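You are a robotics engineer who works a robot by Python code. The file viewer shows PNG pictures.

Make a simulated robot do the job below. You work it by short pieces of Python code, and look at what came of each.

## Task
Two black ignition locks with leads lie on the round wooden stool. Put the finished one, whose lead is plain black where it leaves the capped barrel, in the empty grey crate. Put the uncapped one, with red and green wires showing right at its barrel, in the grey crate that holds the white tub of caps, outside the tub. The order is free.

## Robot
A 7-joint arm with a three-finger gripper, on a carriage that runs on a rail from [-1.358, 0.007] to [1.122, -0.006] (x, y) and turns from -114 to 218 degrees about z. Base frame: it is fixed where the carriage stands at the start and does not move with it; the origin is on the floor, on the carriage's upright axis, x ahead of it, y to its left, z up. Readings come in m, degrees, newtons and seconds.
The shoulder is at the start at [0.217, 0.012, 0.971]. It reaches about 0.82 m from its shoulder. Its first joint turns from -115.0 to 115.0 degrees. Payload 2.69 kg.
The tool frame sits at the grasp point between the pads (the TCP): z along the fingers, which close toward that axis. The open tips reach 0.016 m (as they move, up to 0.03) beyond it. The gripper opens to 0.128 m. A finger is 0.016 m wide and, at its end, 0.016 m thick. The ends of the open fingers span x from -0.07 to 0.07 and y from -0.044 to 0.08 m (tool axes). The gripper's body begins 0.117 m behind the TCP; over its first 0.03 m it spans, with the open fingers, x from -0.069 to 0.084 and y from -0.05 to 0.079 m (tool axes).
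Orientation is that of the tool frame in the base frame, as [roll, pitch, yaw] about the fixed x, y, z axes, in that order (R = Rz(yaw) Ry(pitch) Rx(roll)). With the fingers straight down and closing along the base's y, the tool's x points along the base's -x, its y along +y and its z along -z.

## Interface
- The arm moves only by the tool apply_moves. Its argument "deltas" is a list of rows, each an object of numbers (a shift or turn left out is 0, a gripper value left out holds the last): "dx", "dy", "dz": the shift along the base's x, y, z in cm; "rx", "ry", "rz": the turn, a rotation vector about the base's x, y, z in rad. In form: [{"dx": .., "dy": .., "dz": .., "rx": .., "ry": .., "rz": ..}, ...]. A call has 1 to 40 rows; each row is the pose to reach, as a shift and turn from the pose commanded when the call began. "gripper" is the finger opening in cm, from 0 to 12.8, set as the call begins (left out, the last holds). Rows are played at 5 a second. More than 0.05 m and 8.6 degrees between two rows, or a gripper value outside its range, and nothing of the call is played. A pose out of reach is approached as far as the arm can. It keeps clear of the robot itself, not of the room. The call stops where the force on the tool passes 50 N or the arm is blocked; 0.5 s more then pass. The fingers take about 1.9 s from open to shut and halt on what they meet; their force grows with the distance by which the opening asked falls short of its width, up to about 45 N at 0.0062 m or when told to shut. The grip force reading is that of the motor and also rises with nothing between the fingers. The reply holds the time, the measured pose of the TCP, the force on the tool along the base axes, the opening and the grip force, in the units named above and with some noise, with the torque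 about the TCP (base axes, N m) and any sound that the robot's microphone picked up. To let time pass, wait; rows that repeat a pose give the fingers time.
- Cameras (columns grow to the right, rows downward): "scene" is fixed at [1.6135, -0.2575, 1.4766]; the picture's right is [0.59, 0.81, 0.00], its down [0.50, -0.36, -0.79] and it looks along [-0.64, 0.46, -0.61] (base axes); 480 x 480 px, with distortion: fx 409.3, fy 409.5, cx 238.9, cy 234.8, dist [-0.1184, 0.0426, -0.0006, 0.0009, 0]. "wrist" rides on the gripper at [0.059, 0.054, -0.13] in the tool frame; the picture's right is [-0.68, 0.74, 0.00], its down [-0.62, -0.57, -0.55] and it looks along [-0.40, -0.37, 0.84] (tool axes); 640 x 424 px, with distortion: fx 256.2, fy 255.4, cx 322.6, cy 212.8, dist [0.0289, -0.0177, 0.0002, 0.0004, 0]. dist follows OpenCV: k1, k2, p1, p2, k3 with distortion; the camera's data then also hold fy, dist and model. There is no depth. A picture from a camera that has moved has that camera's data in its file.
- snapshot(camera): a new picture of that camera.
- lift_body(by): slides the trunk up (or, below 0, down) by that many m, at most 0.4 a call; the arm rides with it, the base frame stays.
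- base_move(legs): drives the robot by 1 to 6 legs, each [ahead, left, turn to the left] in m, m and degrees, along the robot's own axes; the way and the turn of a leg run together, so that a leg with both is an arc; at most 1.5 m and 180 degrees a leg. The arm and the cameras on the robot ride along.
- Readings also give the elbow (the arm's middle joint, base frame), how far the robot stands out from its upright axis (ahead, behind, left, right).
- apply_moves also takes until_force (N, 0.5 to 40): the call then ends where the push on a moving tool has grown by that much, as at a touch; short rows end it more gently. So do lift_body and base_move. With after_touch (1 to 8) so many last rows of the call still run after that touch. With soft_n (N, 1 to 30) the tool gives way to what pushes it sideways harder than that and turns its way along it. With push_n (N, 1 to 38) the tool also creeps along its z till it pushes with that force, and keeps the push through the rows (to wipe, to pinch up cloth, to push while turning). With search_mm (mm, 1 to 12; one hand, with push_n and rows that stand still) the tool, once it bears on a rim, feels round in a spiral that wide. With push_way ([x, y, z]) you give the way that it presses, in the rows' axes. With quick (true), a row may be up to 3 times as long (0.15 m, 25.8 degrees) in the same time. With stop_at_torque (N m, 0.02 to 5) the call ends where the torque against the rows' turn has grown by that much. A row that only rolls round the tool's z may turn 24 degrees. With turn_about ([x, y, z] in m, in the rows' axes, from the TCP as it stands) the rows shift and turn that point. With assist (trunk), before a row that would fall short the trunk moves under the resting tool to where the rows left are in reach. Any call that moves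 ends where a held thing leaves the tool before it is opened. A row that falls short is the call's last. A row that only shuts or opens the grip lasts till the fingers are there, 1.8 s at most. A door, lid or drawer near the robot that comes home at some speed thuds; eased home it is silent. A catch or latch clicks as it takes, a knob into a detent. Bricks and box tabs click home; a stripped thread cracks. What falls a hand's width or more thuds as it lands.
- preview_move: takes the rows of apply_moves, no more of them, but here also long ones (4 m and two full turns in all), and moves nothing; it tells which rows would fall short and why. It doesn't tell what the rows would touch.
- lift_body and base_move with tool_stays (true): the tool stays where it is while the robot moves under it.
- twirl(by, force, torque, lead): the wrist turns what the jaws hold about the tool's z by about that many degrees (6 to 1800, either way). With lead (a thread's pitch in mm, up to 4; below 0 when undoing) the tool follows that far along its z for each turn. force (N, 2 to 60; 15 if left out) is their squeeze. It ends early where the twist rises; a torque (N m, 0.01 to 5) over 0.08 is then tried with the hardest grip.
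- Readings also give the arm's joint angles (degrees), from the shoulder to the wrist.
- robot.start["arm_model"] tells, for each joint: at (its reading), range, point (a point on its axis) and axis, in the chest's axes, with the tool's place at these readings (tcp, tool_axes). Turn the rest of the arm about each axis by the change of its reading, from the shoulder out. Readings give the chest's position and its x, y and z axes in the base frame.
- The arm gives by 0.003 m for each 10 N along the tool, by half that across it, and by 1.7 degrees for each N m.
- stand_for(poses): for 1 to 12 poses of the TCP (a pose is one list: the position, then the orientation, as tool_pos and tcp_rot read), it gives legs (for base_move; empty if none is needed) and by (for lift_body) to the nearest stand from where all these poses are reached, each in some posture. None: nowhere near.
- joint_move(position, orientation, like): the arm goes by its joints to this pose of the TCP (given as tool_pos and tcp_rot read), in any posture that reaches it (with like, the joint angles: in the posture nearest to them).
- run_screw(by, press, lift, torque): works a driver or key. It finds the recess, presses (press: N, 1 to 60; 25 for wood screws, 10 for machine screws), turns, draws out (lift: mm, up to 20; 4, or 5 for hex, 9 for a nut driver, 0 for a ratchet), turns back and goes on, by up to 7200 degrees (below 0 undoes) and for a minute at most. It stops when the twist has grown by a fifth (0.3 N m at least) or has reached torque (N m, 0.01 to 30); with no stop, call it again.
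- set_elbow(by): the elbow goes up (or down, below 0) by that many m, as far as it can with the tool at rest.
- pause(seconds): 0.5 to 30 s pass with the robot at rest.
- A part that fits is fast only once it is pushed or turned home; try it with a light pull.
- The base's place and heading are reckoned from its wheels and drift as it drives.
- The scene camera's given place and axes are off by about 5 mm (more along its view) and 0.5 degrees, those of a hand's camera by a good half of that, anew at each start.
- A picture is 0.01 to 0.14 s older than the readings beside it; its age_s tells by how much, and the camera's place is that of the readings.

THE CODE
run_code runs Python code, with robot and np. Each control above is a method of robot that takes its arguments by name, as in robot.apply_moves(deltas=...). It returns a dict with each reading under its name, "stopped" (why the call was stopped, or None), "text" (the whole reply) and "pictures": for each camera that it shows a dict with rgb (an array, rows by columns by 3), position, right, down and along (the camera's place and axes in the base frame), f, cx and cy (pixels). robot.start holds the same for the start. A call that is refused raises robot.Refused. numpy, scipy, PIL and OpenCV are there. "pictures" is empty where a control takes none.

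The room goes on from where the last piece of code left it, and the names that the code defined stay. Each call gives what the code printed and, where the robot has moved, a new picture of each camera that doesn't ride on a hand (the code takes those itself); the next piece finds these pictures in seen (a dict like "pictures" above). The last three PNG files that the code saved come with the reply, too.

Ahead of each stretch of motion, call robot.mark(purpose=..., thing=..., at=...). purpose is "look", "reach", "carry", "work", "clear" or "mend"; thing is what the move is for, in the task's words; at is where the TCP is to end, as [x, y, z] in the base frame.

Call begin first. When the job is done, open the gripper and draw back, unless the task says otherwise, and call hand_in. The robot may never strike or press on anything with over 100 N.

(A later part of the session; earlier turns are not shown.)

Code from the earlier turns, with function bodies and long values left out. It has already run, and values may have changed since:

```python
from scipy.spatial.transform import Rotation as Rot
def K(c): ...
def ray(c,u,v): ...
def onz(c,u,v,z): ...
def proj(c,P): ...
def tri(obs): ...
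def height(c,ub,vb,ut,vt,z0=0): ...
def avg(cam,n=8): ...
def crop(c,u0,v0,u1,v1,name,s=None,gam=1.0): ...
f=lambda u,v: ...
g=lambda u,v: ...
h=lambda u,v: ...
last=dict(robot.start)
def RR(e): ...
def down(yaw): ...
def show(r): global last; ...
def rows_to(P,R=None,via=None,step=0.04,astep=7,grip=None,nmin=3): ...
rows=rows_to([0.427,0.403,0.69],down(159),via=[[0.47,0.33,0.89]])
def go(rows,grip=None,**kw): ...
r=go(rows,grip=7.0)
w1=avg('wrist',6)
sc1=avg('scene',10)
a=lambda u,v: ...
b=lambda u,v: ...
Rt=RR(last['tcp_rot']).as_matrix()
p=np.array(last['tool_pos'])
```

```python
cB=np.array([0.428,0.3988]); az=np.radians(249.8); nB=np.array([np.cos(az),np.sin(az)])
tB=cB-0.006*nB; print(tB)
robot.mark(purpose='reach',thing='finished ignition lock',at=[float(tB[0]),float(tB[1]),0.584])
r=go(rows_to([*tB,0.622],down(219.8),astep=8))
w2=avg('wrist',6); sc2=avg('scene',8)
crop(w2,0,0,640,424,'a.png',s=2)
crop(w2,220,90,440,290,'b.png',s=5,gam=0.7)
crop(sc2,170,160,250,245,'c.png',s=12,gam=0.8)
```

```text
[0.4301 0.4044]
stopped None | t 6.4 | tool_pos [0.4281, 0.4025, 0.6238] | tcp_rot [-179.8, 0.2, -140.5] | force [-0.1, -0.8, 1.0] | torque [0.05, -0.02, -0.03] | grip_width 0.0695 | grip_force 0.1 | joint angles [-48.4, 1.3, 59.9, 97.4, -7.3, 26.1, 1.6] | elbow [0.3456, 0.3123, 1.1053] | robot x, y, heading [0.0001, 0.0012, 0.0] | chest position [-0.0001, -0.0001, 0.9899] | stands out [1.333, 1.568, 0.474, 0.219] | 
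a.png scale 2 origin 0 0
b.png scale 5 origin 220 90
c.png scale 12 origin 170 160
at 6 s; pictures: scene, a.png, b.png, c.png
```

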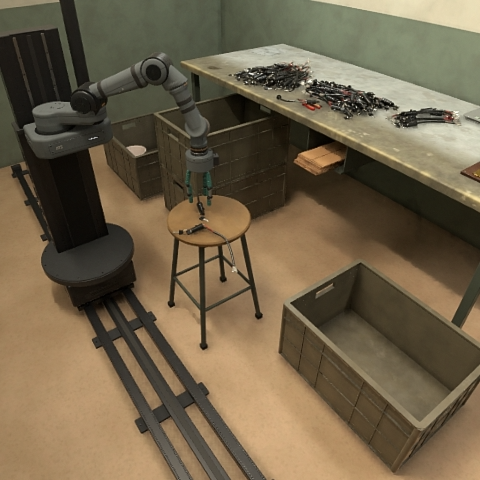

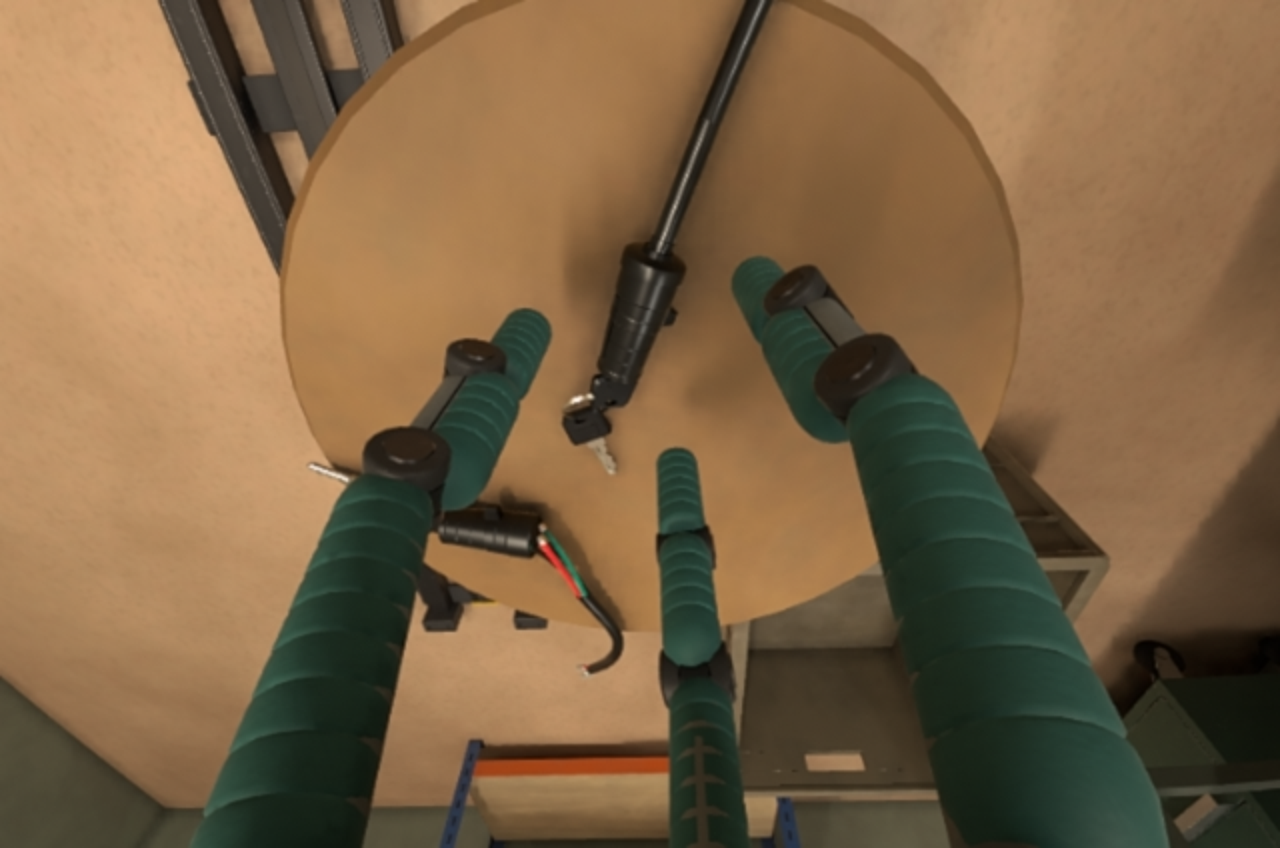

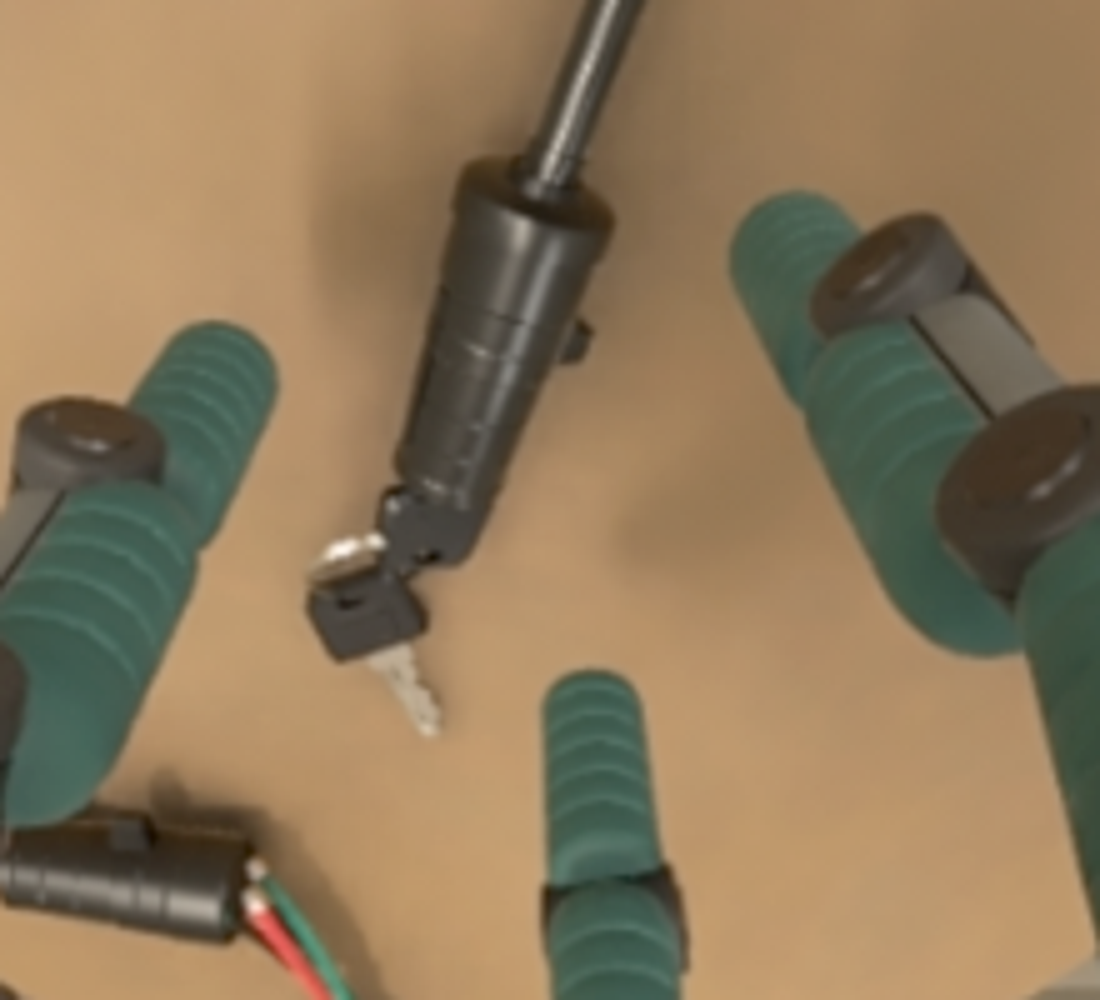

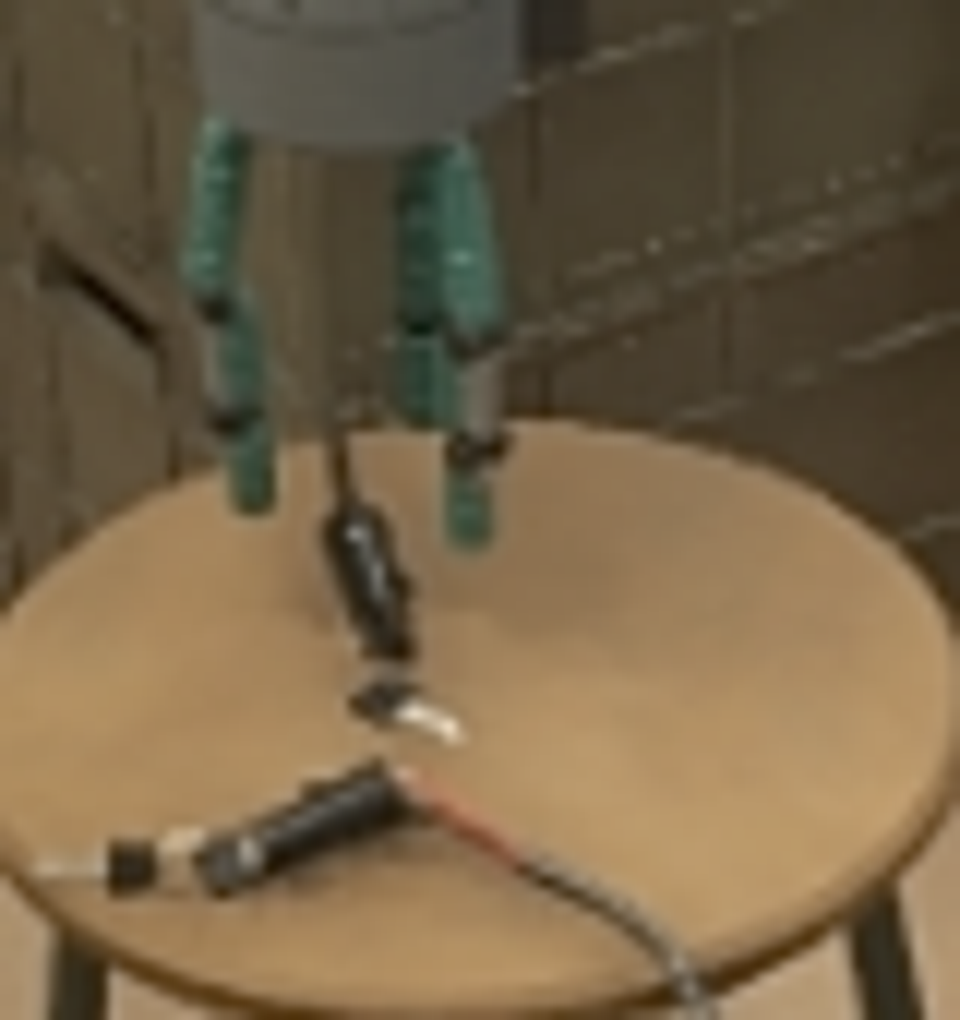

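```python
a2=lambda u,v:(220+(u+.5)/5-.5,90+(v+.5)/5-.5)
hf=lambda u,v:((u+.5)/2-.5,(v+.5)/2-.5)
for n,qa,q2 in [('B key tip',(832,512),a2(435,736)),('B key2 hole',(648,503),a2(350,600)),('B key1 hole',(640,415),a2(427,556)),('A key tip',(437,983),hf(307,465)),('A solder g',(835,735),a2(256,868)),('A solder r',(847,757),a2(252,900)),('A red end',(1098,782),hf(583,597)),('A lug',(730,790),a2(130,832)),('B lug',(530,190),a2(575,342)),('lead entry',(375,155),a2(543,195))]:
    print(n,tri([(w1,*a(*qa)),(w2,*q2)]))
for z in (.545,.55,.555,.56):
    pts=np.array([onz(w2,*hf(u,v),z) for u,v in [(478,0),(375,72),(310,160),(281,280),(295,395),(330,465),(560,617),(650,631),(760,618),(870,568),(990,435),(1022,310),(1005,190),(930,72),(825,0)]])
    A=np.c_[2*pts[:,:2],np.ones(len(pts))];bb=(pts[:,:2]**2).sum(1);x=np.linalg.lstsq(A,bb,rcond=None)[0]
    print(z,x[:2],np.sqrt(x[2]+x[0]**2+x[1]**2))
Rt=RR(last['tcp_rot']).as_matrix();p=np.array(last['tool_pos'])
for zt in (.019,.022):
  for an in (90,210,330):
    P=p+Rt@[.0428*np.cos(np.radians(an)),.0428*np.sin(np.radians(an)),zt]
    print(zt,an,(proj(w2,P)[0]+.5-[220,90])*5,(proj(sc2,P)[0]+.5-[170,160])*12)
for z in (.563,.567):
  for n,q in [('cap L',(456,185)),('cap R',(615,222)),('front L',(396,465)),('front R',(495,500))]:
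    print(z,n,onz(w2,*a2(*q),z))
```

```text
B key tip (array([0.5143, 0.3809, 0.5454]), [array([-0.1, -1. ]), array([-0.9,  0.8])])
B key2 hole (array([0.4798, 0.3671, 0.5461]), [array([-0.2, -1.6]), array([-1.4,  1.4])])
B key1 hole (array([0.4682, 0.3836, 0.5498]), [array([-0.2, -1.3]), array([-1.1,  1.1])])
A key tip (array([0.5026, 0.222 , 0.5403]), [array([ 0. , -0.1]), array([-0.2,  0.1])])
A solder g (array([0.5393, 0.341 , 0.5565]), [array([ 0. , -1.1]), array([-1. ,  0.9])])
A solder r (array([0.54  , 0.3416, 0.5649]), [array([ 0., -1.]), array([-0.9,  0.8])])
A red end (array([0.5954, 0.3563, 0.558 ]), [array([ 0. , -0.9]), array([-0.8,  0.7])])
A lug (array([0.529 , 0.3163, 0.5542]), [array([ 0. , -0.4]), array([-0.5,  0.4])])
B lug (array([0.4296, 0.4117, 0.5477]), [array([-0.8, -2.2]), array([-1.7,  2.3])])
lead entry (array([0.4023, 0.4073, 0.5569]), [array([-1. , -2.3]), array([-1.8,  2.7])])
0.545 [0.4812 0.403 ] 0.1660596947046271
0.55 [0.478  0.4031] 0.1620812640696344
0.555 [0.4747 0.4032] 0.1581028334346396
0.56 [0.4715 0.4033] 0.15412440279964598
0.019 90 [774.1566 299.0585] [390.1277 414.9023]
0.019 210 [573.3695 756.4879] [434.7969 532.677 ]
0.019 330 [187.9353 422.7679] [218.2065 501.7193]
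0.022 90 [770.0119 290.652 ] [390.6281 422.5698]
0.022 210 [572.6195 743.8921] [435.2696 540.4964]
0.022 330 [192.9158 412.9496] [218.9144 509.4886]
0.563 cap L [0.3966 0.3962 0.563 ]
0.563 cap R [0.4032 0.4192 0.563 ]
0.563 front L [0.4414 0.3827 0.563 ]
0.563 front R [0.4488 0.3986 0.563 ]
0.567 cap L [0.3956 0.3964 0.567 ]
0.567 cap R [0.402 0.419 0.567]
0.567 front L [0.4394 0.3832 0.567 ]
0.567 front R [0.4467 0.3988 0.567 ]
at 6 s; pictures: none, as the robot has not moved
```

```python
from scipy.optimize import least_squares
def adj(c,x):
    c=dict(c);M=np.array([c['right'],c['down'],c['along']]).T
    c['position']=np.array(c['position'])+M@x[:3];M=M@Rot.from_rotvec(x[3:]).as_matrix()
    c['right'],c['down'],c['along']=M.T;return c
# tool pose from wrist camera data
Mw=np.array([w2['right'],w2['down'],w2['along']]).T
Rc_t=Rt.T@Mw; pc_t=Rt.T@(w2['position']-p); print(pc_t,Rc_t.T)
def toolof(c):
    M=np.array([c['right'],c['down'],c['along']]).T;R=M@Rc_t.T;return c['position']-R@pc_t,R
pts=[('B key tip',a(832,512),a2(435,736),b(462,740)),('B key2 hole',a(648,503),a2(350,600),None),('B key2 head',a(675,495),a2(367,615),b(385,702)),('B key1 hole',a(640,415),a2(427,556),None),('A key tip',a(437,983),hf(307,465),b(35,868)),('A solder g',a(835,735),a2(256,868),None),('A solder r',a(847,757),a2(252,900),b(402,775)),('A red end',a(1098,782),hf(583,597),b(522,863)),('A lug',a(730,790),a2(130,832),b(315,790)),('B lug',a(530,190),a2(572,342),b(405,585))]
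fw={90:a2(798,258),210:a2(590,715),330:a2(215,385)}
fs2={210:b(468,528),330:b(252,494),90:b(420,408)}
fs1={90:b(506,292),210:b(330,382)}
def res(x):
    xw,xs,zt,rr=x[:6],x[6:12],x[12],x[13];e1=x[14:20];e2=x[20:26];P=x[26:].reshape(-1,3)
    W1,W2,S=adj(w1,xw+e1),adj(w2,xw+e2),adj(sc1,xs);o=[]
    for Pi,(n,q1,q2,q3) in zip(P,pts):
        o+=list((proj(W1,Pi)[0]-q1)/.6)+list((proj(W2,Pi)[0]-q2)/.6)
        if q3:o+=list((proj(S,Pi)[0]-q3)/.4)
    F=lambda c,an:toolof(c)[0]+toolof(c)[1]@[rr*np.cos(np.radians(an)),rr*np.sin(np.radians(an)),zt]
    for an,q in fw.items():o+=list((proj(adj(w2,xw),F(w2,an))[0]-q)/1.5)
    for an,q in fs2.items():o+=list((proj(S,F(w2,an))[0]-q)/.5)
    for an,q in fs1.items():o+=list((proj(S,F(w1,an))[0]-q)/.6)
    o+=list(xw[:3]/.003)+list(xw[3:]/.005)+list(xs[:3]/[.005,.005,.01])+list(xs[3:]/.009)+[(zt-.021)/.003,(rr-.0428)/.002]
    for e in(e1,e2):o+=list(e[:3]/.0007)+list(e[3:]/.002)
    return np.array(o)
x0=np.r_[np.zeros(12),.021,.0428,np.zeros(12),np.array([tri([(w1,*q[1]),(w2,*q[2])])[0] for q in pts]).ravel()]
so=least_squares(res,x0,x_scale=.001,diff_step=None);x=so.x
sd=np.sqrt(np.diag(np.linalg.inv(so.jac.T@so.jac)))
print(so.cost,x[:6],x[6:12],x[12:14]);
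for q,Pi,si in zip(pts,x[26:].reshape(-1,3),sd[26:].reshape(-1,3)):print(q[0],Pi,si)
XW,XS=x[:6].copy(),x[6:12].copy()
W1,W2=adj(w1,XW),adj(w2,XW)
for z in (.555,.56):
  print(z,[onz(W2,*a2(*q),z)[:2] for q in [(456,185),(615,222),(396,465),(495,500)]])
  print(z,[onz(W1,*a(*q),z)[:2] for q in [(328,205),(428,103),(545,403),(622,335)]])
```

```text
[ 0.0595  0.0554 -0.1303] [[-0.6762  0.7367 -0.    ]
 [-0.616  -0.5656 -0.5483]
 [-0.4039 -0.3708  0.8363]]
10.858261744745395 [-0.003   0.0033  0.0011  0.0002 -0.0012  0.0001] [-0.0015 -0.0011 -0.0057 -0.0027 -0.0056 -0.0028] [0.0225 0.0428]
B key tip [0.5096 0.379  0.5549] [0.0013 0.0009 0.0028]
B key2 hole [0.4752 0.3664 0.5578] [0.0016 0.0011 0.0036]
B key2 head [0.4797 0.3691 0.556 ] [0.0011 0.0009 0.0028]
B key1 hole [0.4644 0.382  0.5609] [0.0014 0.001  0.0035]
A key tip [0.4937 0.233  0.5581] [0.0014 0.0017 0.0027]
A solder g [0.5325 0.3412 0.5669] [0.0022 0.0014 0.0035]
A solder r [0.5349 0.341  0.5729] [0.0014 0.0011 0.0026]
A red end [0.5887 0.3548 0.5659] [0.0017 0.0012 0.0026]
A lug [0.521  0.3187 0.5671] [0.0014 0.0012 0.0027]
B lug [0.4279 0.4086 0.5573] [0.0009 0.0008 0.003 ]
0.555 [array([0.4021, 0.3922]), array([0.409 , 0.4164]), array([0.449 , 0.3781]), array([0.4567, 0.3948])]
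0.555 [array([0.399 , 0.3893]), array([0.4072, 0.4123]), array([0.4494, 0.3736]), array([0.4558, 0.3915])]
0.56 [array([0.4008, 0.3926]), array([0.4075, 0.4161]), array([0.4465, 0.3787]), array([0.4541, 0.395 ])]
0.56 [array([0.3988, 0.3908]), array([0.4069, 0.4134]), array([0.4483, 0.3755]), array([0.4545, 0.3931])]
at 6 s; pictures: none, as the robot has not moved
```

```python
cmd=np.array([0.4301,0.4044,0.622]); print(last['tool_pos'])
r=go(rows_to([0.4283,0.4006,0.5835],step=0.012),until_force=4)
w3=avg('wrist',4); crop(w3,220,90,440,290,'a.png',s=5,gam=0.7)
```

```text
[0.4281, 0.4025, 0.6238]
stopped None | t 8.5 | tool_pos [0.43, 0.4009, 0.5825] | tcp_rot [-179.8, 0.1, -140.7] | force [0.2, 0.2, 0.0] | torque [0.02, 0.01, 0.06] | grip_width 0.0695 | grip_force 0.1 | joint angles [-48.3, 1.3, 66.8, 94.2, -6.2, 21.7, 2.8] | elbow [0.3514, 0.3221, 1.0718] | robot x, y, heading [0.0001, 0.0012, 0.0] | chest position [-0.0001, -0.0001, 0.9899] | stands out [1.333, 1.568, 0.472, 0.219] | 
a.png scale 5 origin 220 90
at 8 s; pictures: scene, a.png
```

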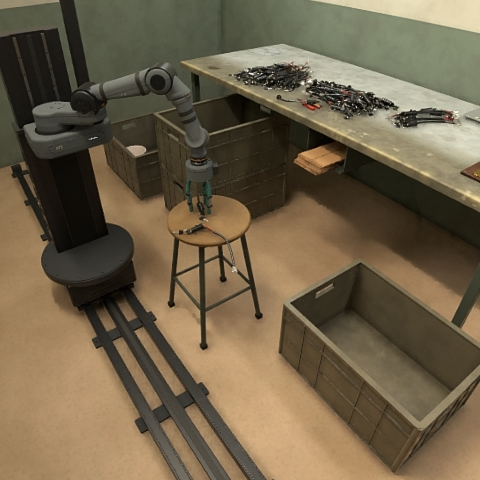

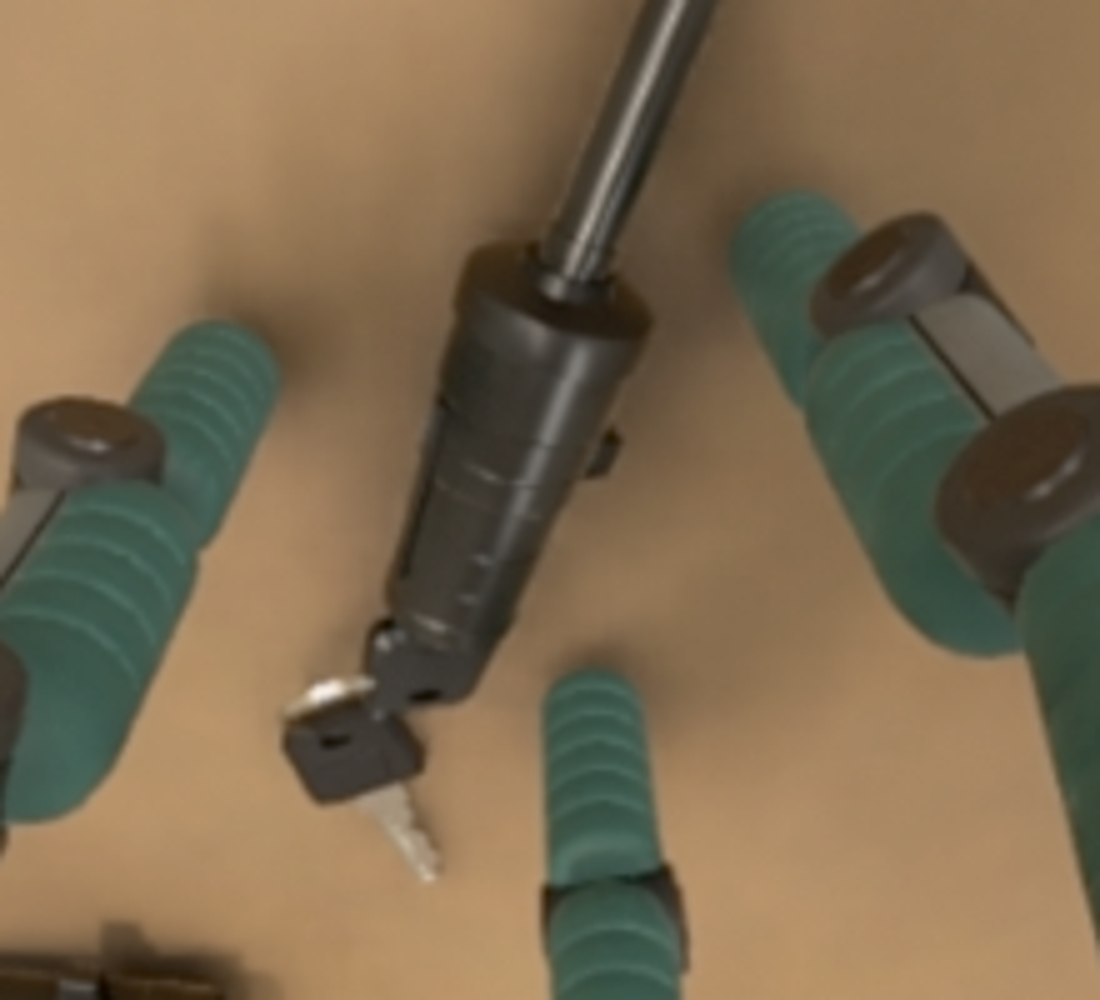

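```python
W3=adj(w3,XW);S=adj(sc1,XS)
print(tri([(W1,*a(832,512)),(W2,*a2(435,736)),(W3,*a2(432,882)),(S,*b(462,740))]))
print(tri([(W1,*a(648,503)),(W2,*a2(350,600)),(W3,*a2(335,740))]))
print(tri([(W1,*a(640,415)),(W2,*a2(427,556)),(W3,*a2(425,694))]))
print(tri([(W1,*a(530,190)),(W2,*a2(572,342)),(W3,*a2(602,455))]))
for z in (.56,.563):print([onz(W3,*a2(*q),z)[:2] for q in [(460,275),(652,322),(386,590),(512,628)]])
```

```text
(array([0.51  , 0.3789, 0.555 ]), [array([ 0.4, -0.3]), array([-0.6,  0.5]), array([ 0.5, -0.6]), array([-0.1, -0. ])])
(array([0.4748, 0.3667, 0.5591]), [array([-0.2, -0.9]), array([-0.7,  1. ]), array([-0.1, -0.3])])
(array([0.464 , 0.3822, 0.5624]), [array([-0.1, -0.3]), array([-0.4,  0.8]), array([ 0.3, -0.5])])
(array([0.4276, 0.4088, 0.5595]), [array([-0.4, -0.8]), array([-0.3,  1.4]), array([-0.4, -0.5])])
[array([0.4022, 0.392 ]), array([0.4095, 0.4156]), array([0.4474, 0.3779]), array([0.4549, 0.3954])]
[array([0.4012, 0.3922]), array([0.4084, 0.4153]), array([0.4455, 0.3783]), array([0.4529, 0.3955])]
at 8 s; pictures: none, as the robot has not moved
```

```python
r=go([dict(dx=0,dy=0,dz=0)],grip=2.7)
w4=avg('wrist',4); crop(w4,220,90,440,290,'a.png',s=5,gam=0.7)
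```

```text
stopped None | t 9.7 | tool_pos [0.43, 0.401, 0.5827] | tcp_rot [-179.5, -0.1, -140.7] | force [-0.4, 0.3, -0.5] | torque [-0.03, 0.01, 0.0] | grip_width 0.0322 | grip_force 27.2 | joint angles [-48.3, 1.2, 67.0, 93.7, -6.4, 22.6, 2.7] | elbow [0.3514, 0.3221, 1.0718] | robot x, y, heading [0.0001, 0.0012, 0.0] | chest position [-0.0001, -0.0001, 0.9899] | stands out [1.333, 1.568, 0.473, 0.219] | 
a.png scale 5 origin 220 90
at 10 s; pictures: scene, a.png
```

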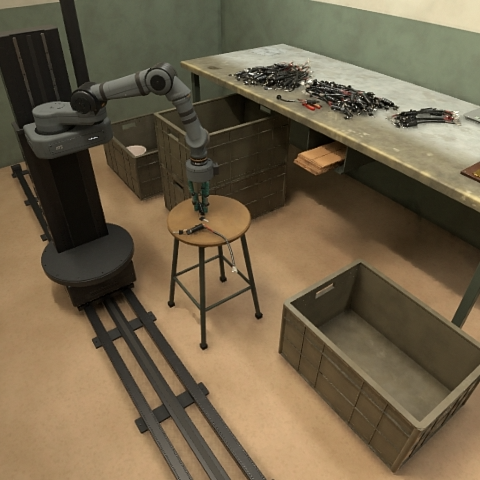

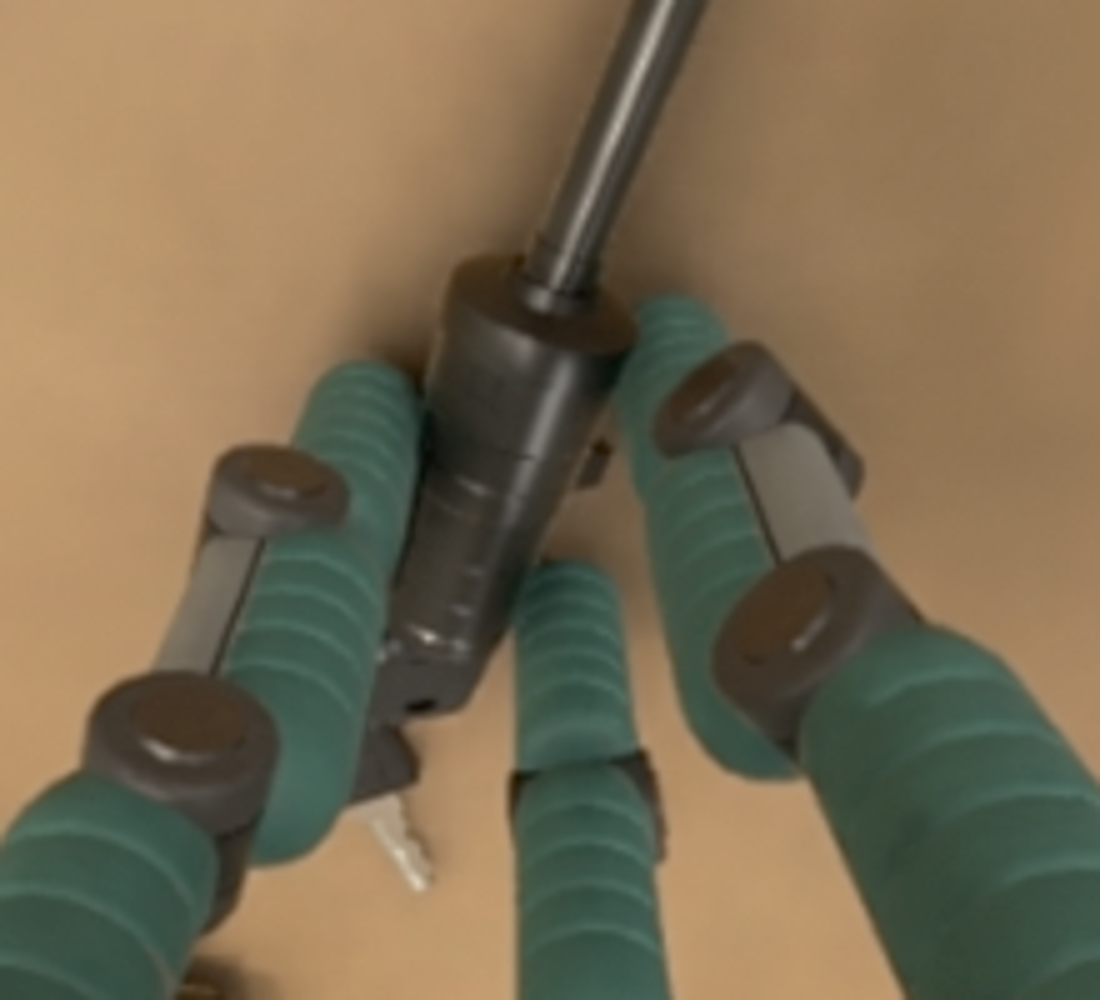

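```python
robot.mark(purpose='carry',thing='finished ignition lock',at=[1.16,0.68,0.045])
r=go(rows_to([0.43,0.405,0.85],step=0.035))
w5=avg('wrist',4); sc5=avg('scene',6)
crop(w5,0,0,640,424,'a.png',s=2); crop(sc5,130,90,290,250,'b.png',gam=0.7)
```

```text
stopped None | t 12.0 | tool_pos [0.4283, 0.4038, 0.8516] | tcp_rot [-179.5, -0.1, -140.7] | force [0.5, 0.4, -0.5] | torque [0.04, -0.04, -0.03] | grip_width 0.0322 | grip_force 27.3 | joint angles [-48.6, 1.2, 30.0, 91.6, -19.2, 68.8, -10.7] | elbow [0.2825, 0.245, 1.2212] | robot x, y, heading [0.0001, 0.0012, 0.0] | chest position [-0.0002, -0.0001, 0.9903] | stands out [1.333, 1.568, 0.477, 0.218] | 
a.png scale 2 origin 0 0
b.png scale 6 origin 130 90
at 12 s; pictures: scene, a.png, b.png
```

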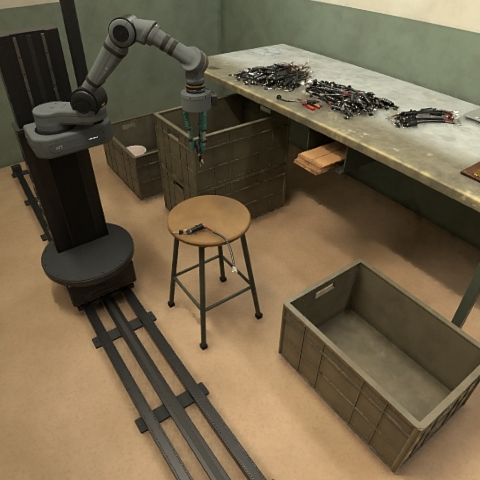

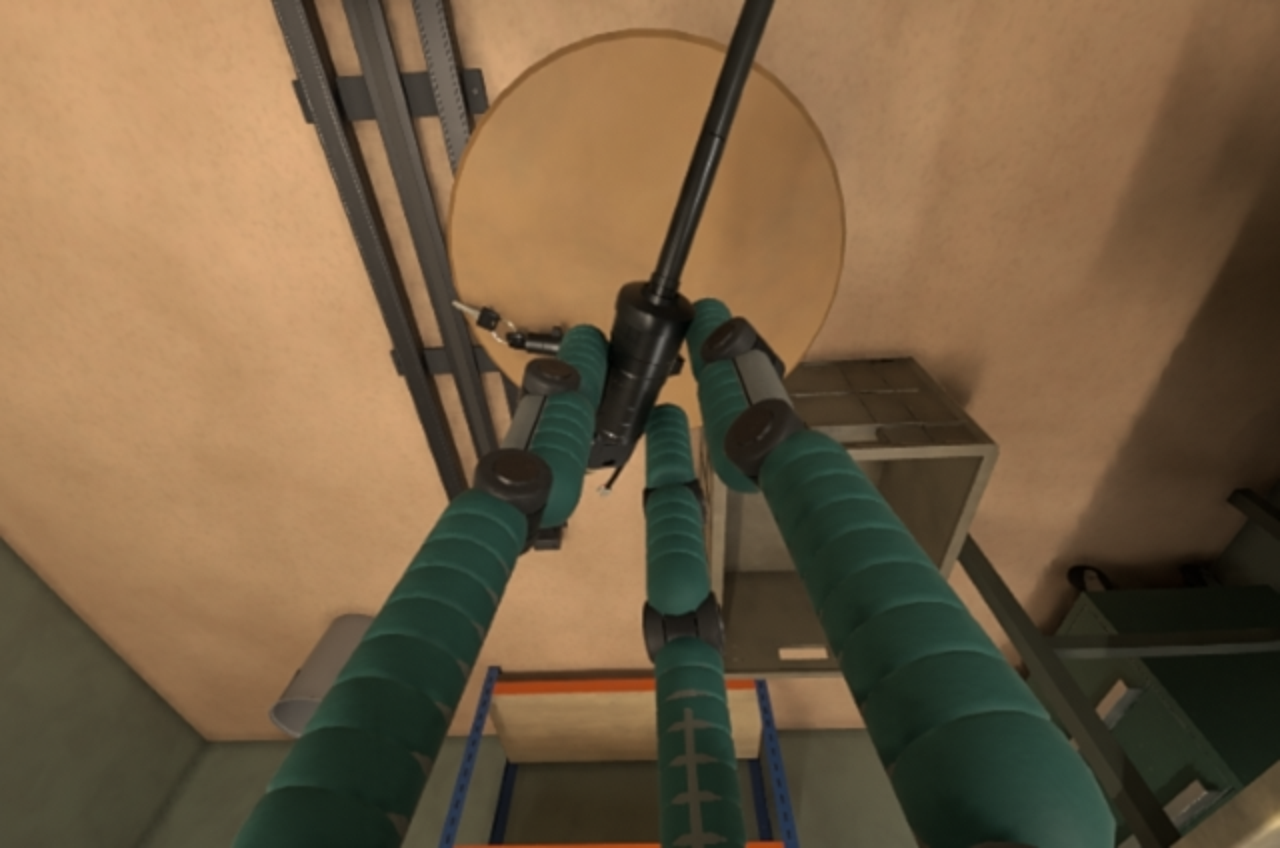

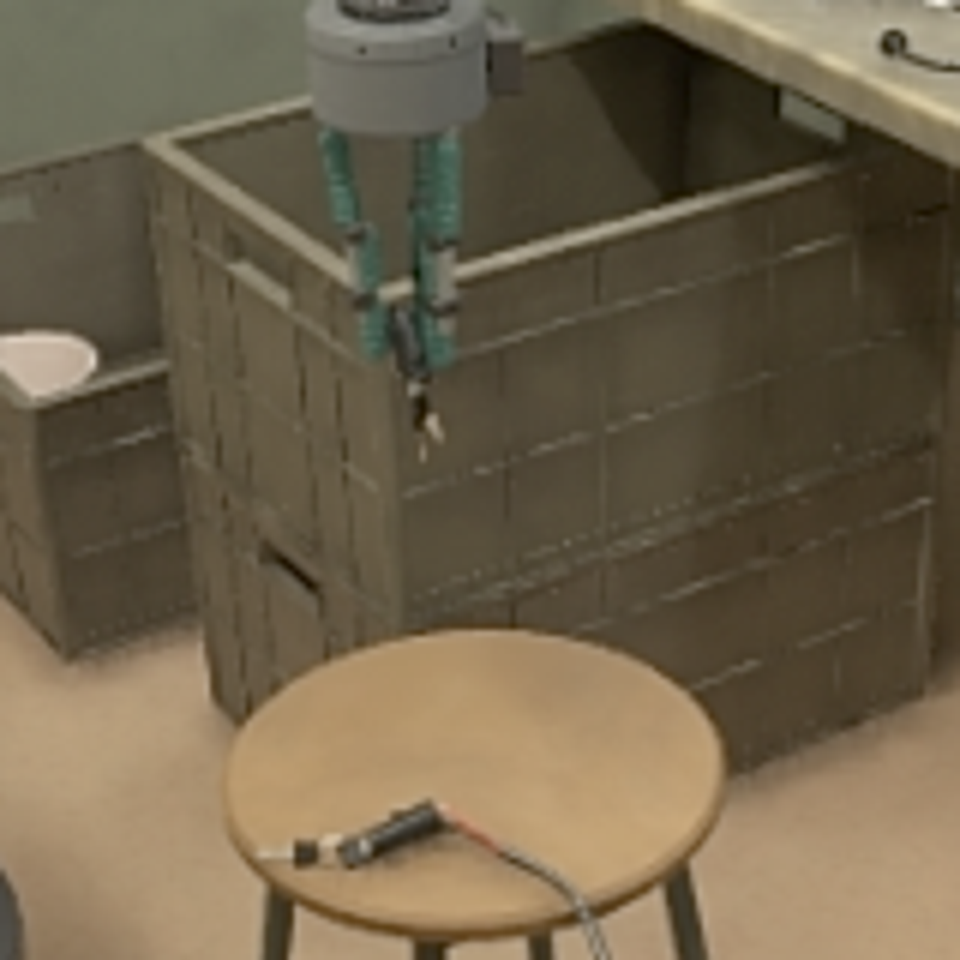

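```python
def leg_to(xt,ht):
    x0,y0,h0=last['robot x, y, heading']
    yt=np.interp(xt,[-1.358,1.122],[0.007,-0.006]); d=np.array([xt-x0,yt-y0]); th=np.radians(ht-h0)
    L=np.linalg.norm(d)*((th/2)/np.sin(th/2) if abs(th)>1e-6 else 1)
    an=np.arctan2(d[1],d[0])-np.radians(h0)-th/2
    return [float(L*np.cos(an)),float(L*np.sin(an)),float(ht-h0)]
lg=leg_to(1.09,42);print(lg)
r=robot.base_move(legs=[lg]);show(r);print(r['text'])
w6=avg('wrist',4); sc6=avg('scene',6)
crop(w6,0,0,640,424,'a.png',s=2); crop(sc6,0,0,480,480,'b.png',gam=0.8)
```

```text
[1.0380754235287084, -0.4061837194299742, 42.0]
stopped None | t 17.8 | tool_pos [1.1314, 0.5839, 0.8502] | tcp_rot [-179.9, -0.3, -98.1] | force [-0.3, 0.3, -1.2] | torque [-0.01, -0.03, 0.0] | grip_width 0.0322 | grip_force 27.5 | joint angles [-48.4, 1.2, 30.2, 91.4, -18.8, 68.8, -11.1] | elbow [1.1295, 0.368, 1.2205] | robot x, y, heading [1.0831, -0.0032, 42.2] | chest position [1.0882, -0.0052, 0.9905] | stands out [0.501, 2.031, 1.893, 0.256] | 
t: 17.8
tool_pos: [1.1314, 0.5839, 0.8502]
tcp_rot: [-179.9, -0.3, -98.1]
force: [-0.3, 0.3, -1.2]
torque: [-0.01, -0.03, 0.0]
grip_width: 0.0322
grip_force: 27.5
joint angles: [-48.4, 1.2, 30.2, 91.4, -18.8, 68.8, -11.1]
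elbow: [1.1295, 0.368, 1.2205]
trunk travel left (down, up): [-0.608, 0.382]
robot x, y, heading: [1.0831, -0.0032, 42.2]
stands out: [0.501, 2.031, 1.893, 0.256]
chest position: [1.0882, -0.0052, 0.9905]
chest axes: [[0.7374, 0.6755, 0.0001], [-0.6755, 0.7374, -0.0004], [-0.0003, 0.0003, 1.0]]
cut short: leg 1
a.png scale 2 origin 0 0
b.png scale 2 origin 0 0
at 18 s; pictures: scene, a.png, b.png
```

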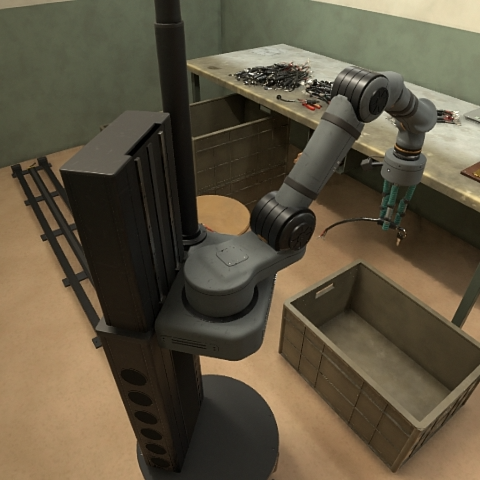

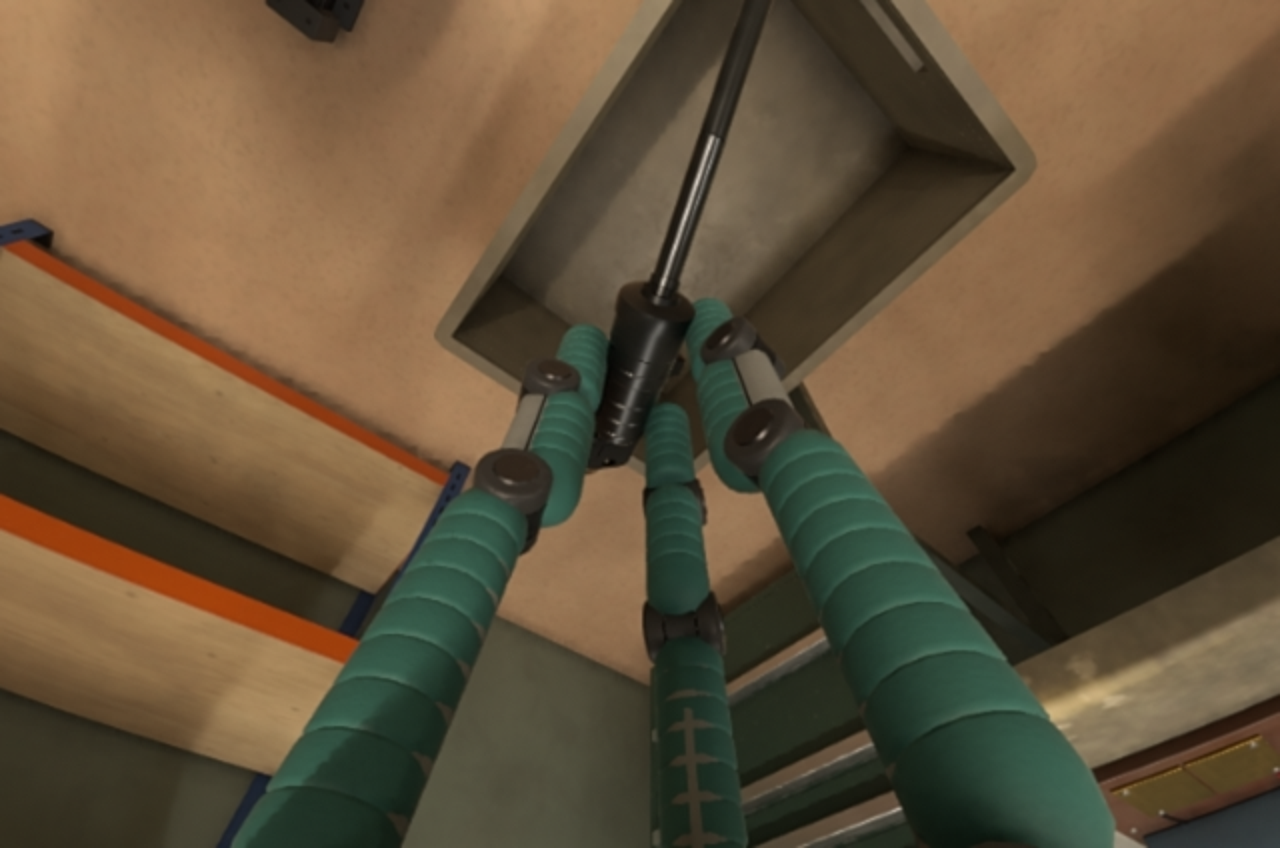

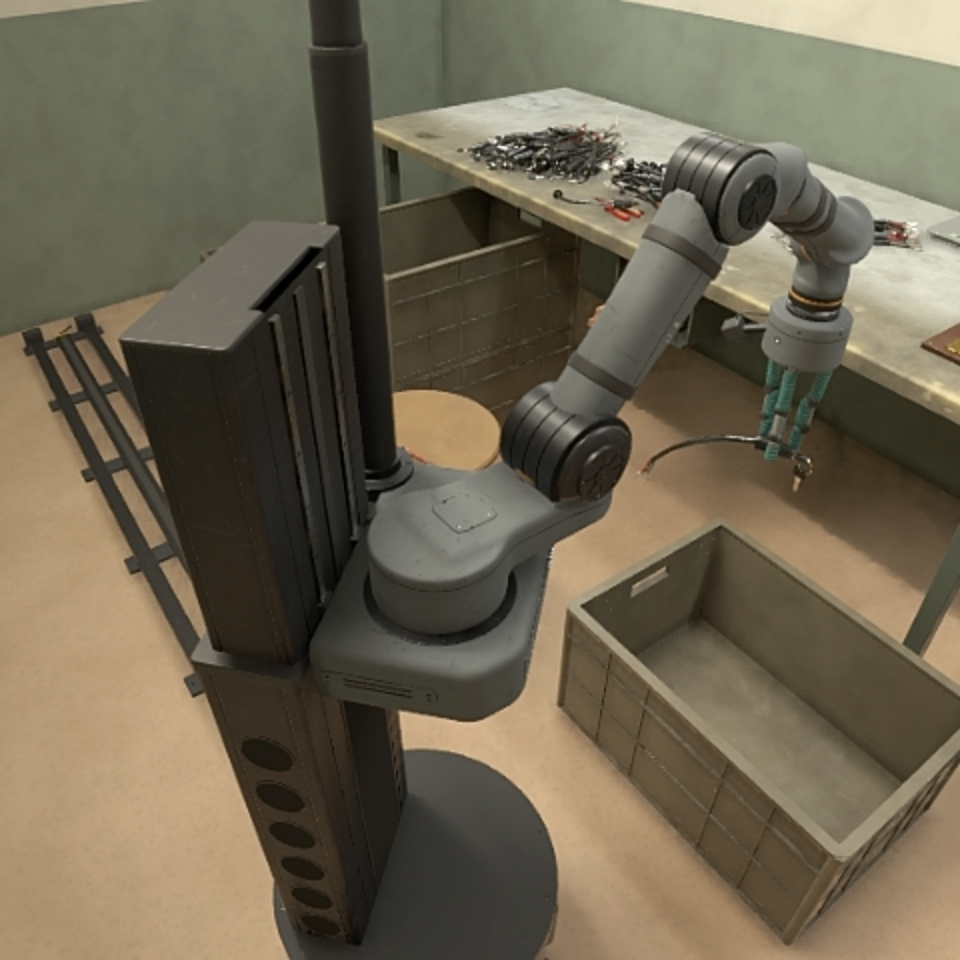

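```python
W6=adj(w6,XW)
print('rim wrist',[onz(W6,*hf(*q),.32) for q in [(1015,168),(452,337),(680,0)]])
print('rim scene',[onz(S,*hf(*q),.32) for q in [(720,533),(838,845),(579,604)]])
print('corner',tri([(W6,*hf(1015,168)),(S,*hf(720,533))]),tri([(W6,*hf(452,337)),(S,*hf(838,845))]))
print('floor corner',tri([(W6,*hf(905,145)),(S,*hf(697,618))]))
p=np.array(last['tool_pos']);az=np.radians(last['tcp_rot'][2]-60);n=np.array([-np.sin(az),np.cos(az),0])
for q in [(638,475),(700,440),(796,492)]:
    d=ray(S,*hf(*q));t=np.dot(p-S['position'],n)/np.dot(d,n);print(S['position']+t*d-p)
rows=rows_to([1.235,0.665,0.56],down(232),via=[[1.22,0.66,0.78]])
print(len(rows),robot.preview_move(deltas=rows)['text'])
print(robot.preview_move(deltas=rows_to([1.235,0.665,0.445],down(232)))['text'])
```

```text
rim wrist [array([0.8644, 0.9067, 0.32  ]), array([1.4621, 0.5036, 0.32  ]), array([0.9941, 0.51  , 0.32  ])]
rim scene [array([0.8769, 0.8916, 0.32  ]), array([1.4561, 0.5096, 0.32  ]), array([0.8541, 0.5161, 0.32  ])]
corner (array([0.8532, 0.9279, 0.2831]), [array([-0. ,  0.2]), array([-0.1, -0. ])]) (array([1.4572, 0.504 , 0.3284]), [array([0., 0.]), array([-0., -0.])])
floor corner (array([0.8691, 0.8975, 0.042 ]), [array([ 0.1, -0.1]), array([0.1, 0. ])])
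[-0.178  -0.0716 -0.1503]
[-0.1    -0.0402 -0.0508]
[ 0.0368  0.0148 -0.0822]
11 every row is in reach
would fall short: row 12, 13 (row 12: the arm can't take that pose from this posture; short by 0.019 m and 1.0 degrees; the last pose is in reach with the trunk moved by -0.1 m; with assist the robot looks for a place from which the rows are in reach)
at 18 s; pictures: scene
```

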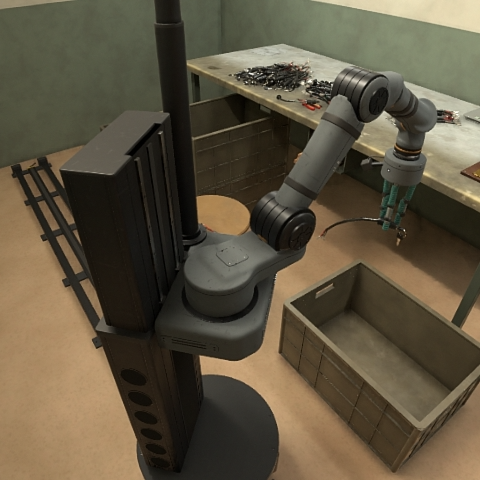

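```python
robot.mark(purpose='carry',thing='finished ignition lock',at=[1.21,0.665,0.045])
r=go(rows_to([1.21,0.665,0.52],down(232),via=[[1.20,0.66,0.78]]))
if not r['stopped']:
    r=robot.lift_body(by=-0.39);show(r)
w7=avg('wrist',4); sc7=avg('scene',6)
crop(w7,0,0,640,424,'a.png',s=2,gam=.8); crop(sc7,240,200,480,480,'b.png',gam=0.8,s=4)
```

```text
stopped None | t 20.7 | tool_pos [1.2107, 0.666, 0.5177] | tcp_rot [179.9, 0.4, -128.1] | force [-0.3, 1.0, -1.8] | torque [-0.02, -0.03, -0.02] | grip_width 0.0322 | grip_force 26.3 | joint angles [-42.8, 3.2, 94.7, 38.8, -14.4, 53.8, 16.1] | elbow [1.1839, 0.4714, 0.9316] | robot x, y, heading [1.0833, -0.0032, 42.2] | chest position [1.0887, -0.0053, 0.9906] | stands out [0.608, 2.032, 1.893, 0.256] | 
stopped None | t 27.1 | tool_pos [1.2105, 0.6649, 0.1284] | tcp_rot [179.9, 0.3, -128.2] | force [-0.9, -0.9, -0.4] | torque [0.02, 0.0, -0.01] | grip_width 0.0322 | grip_force 27.0 | joint angles [-43.7, 4.3, 94.4, 39.2, -14.2, 53.6, 15.8] | elbow [1.1825, 0.4727, 0.5435] | robot x, y, heading [1.0833, -0.0032, 42.2] | chest position [1.0873, -0.0054, 0.602] | stands out [0.608, 2.032, 1.893, 0.256] | 
a.png scale 2 origin 0 0
b.png scale 4 origin 240 200
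at 27 s; pictures: scene, a.png, b.png
```

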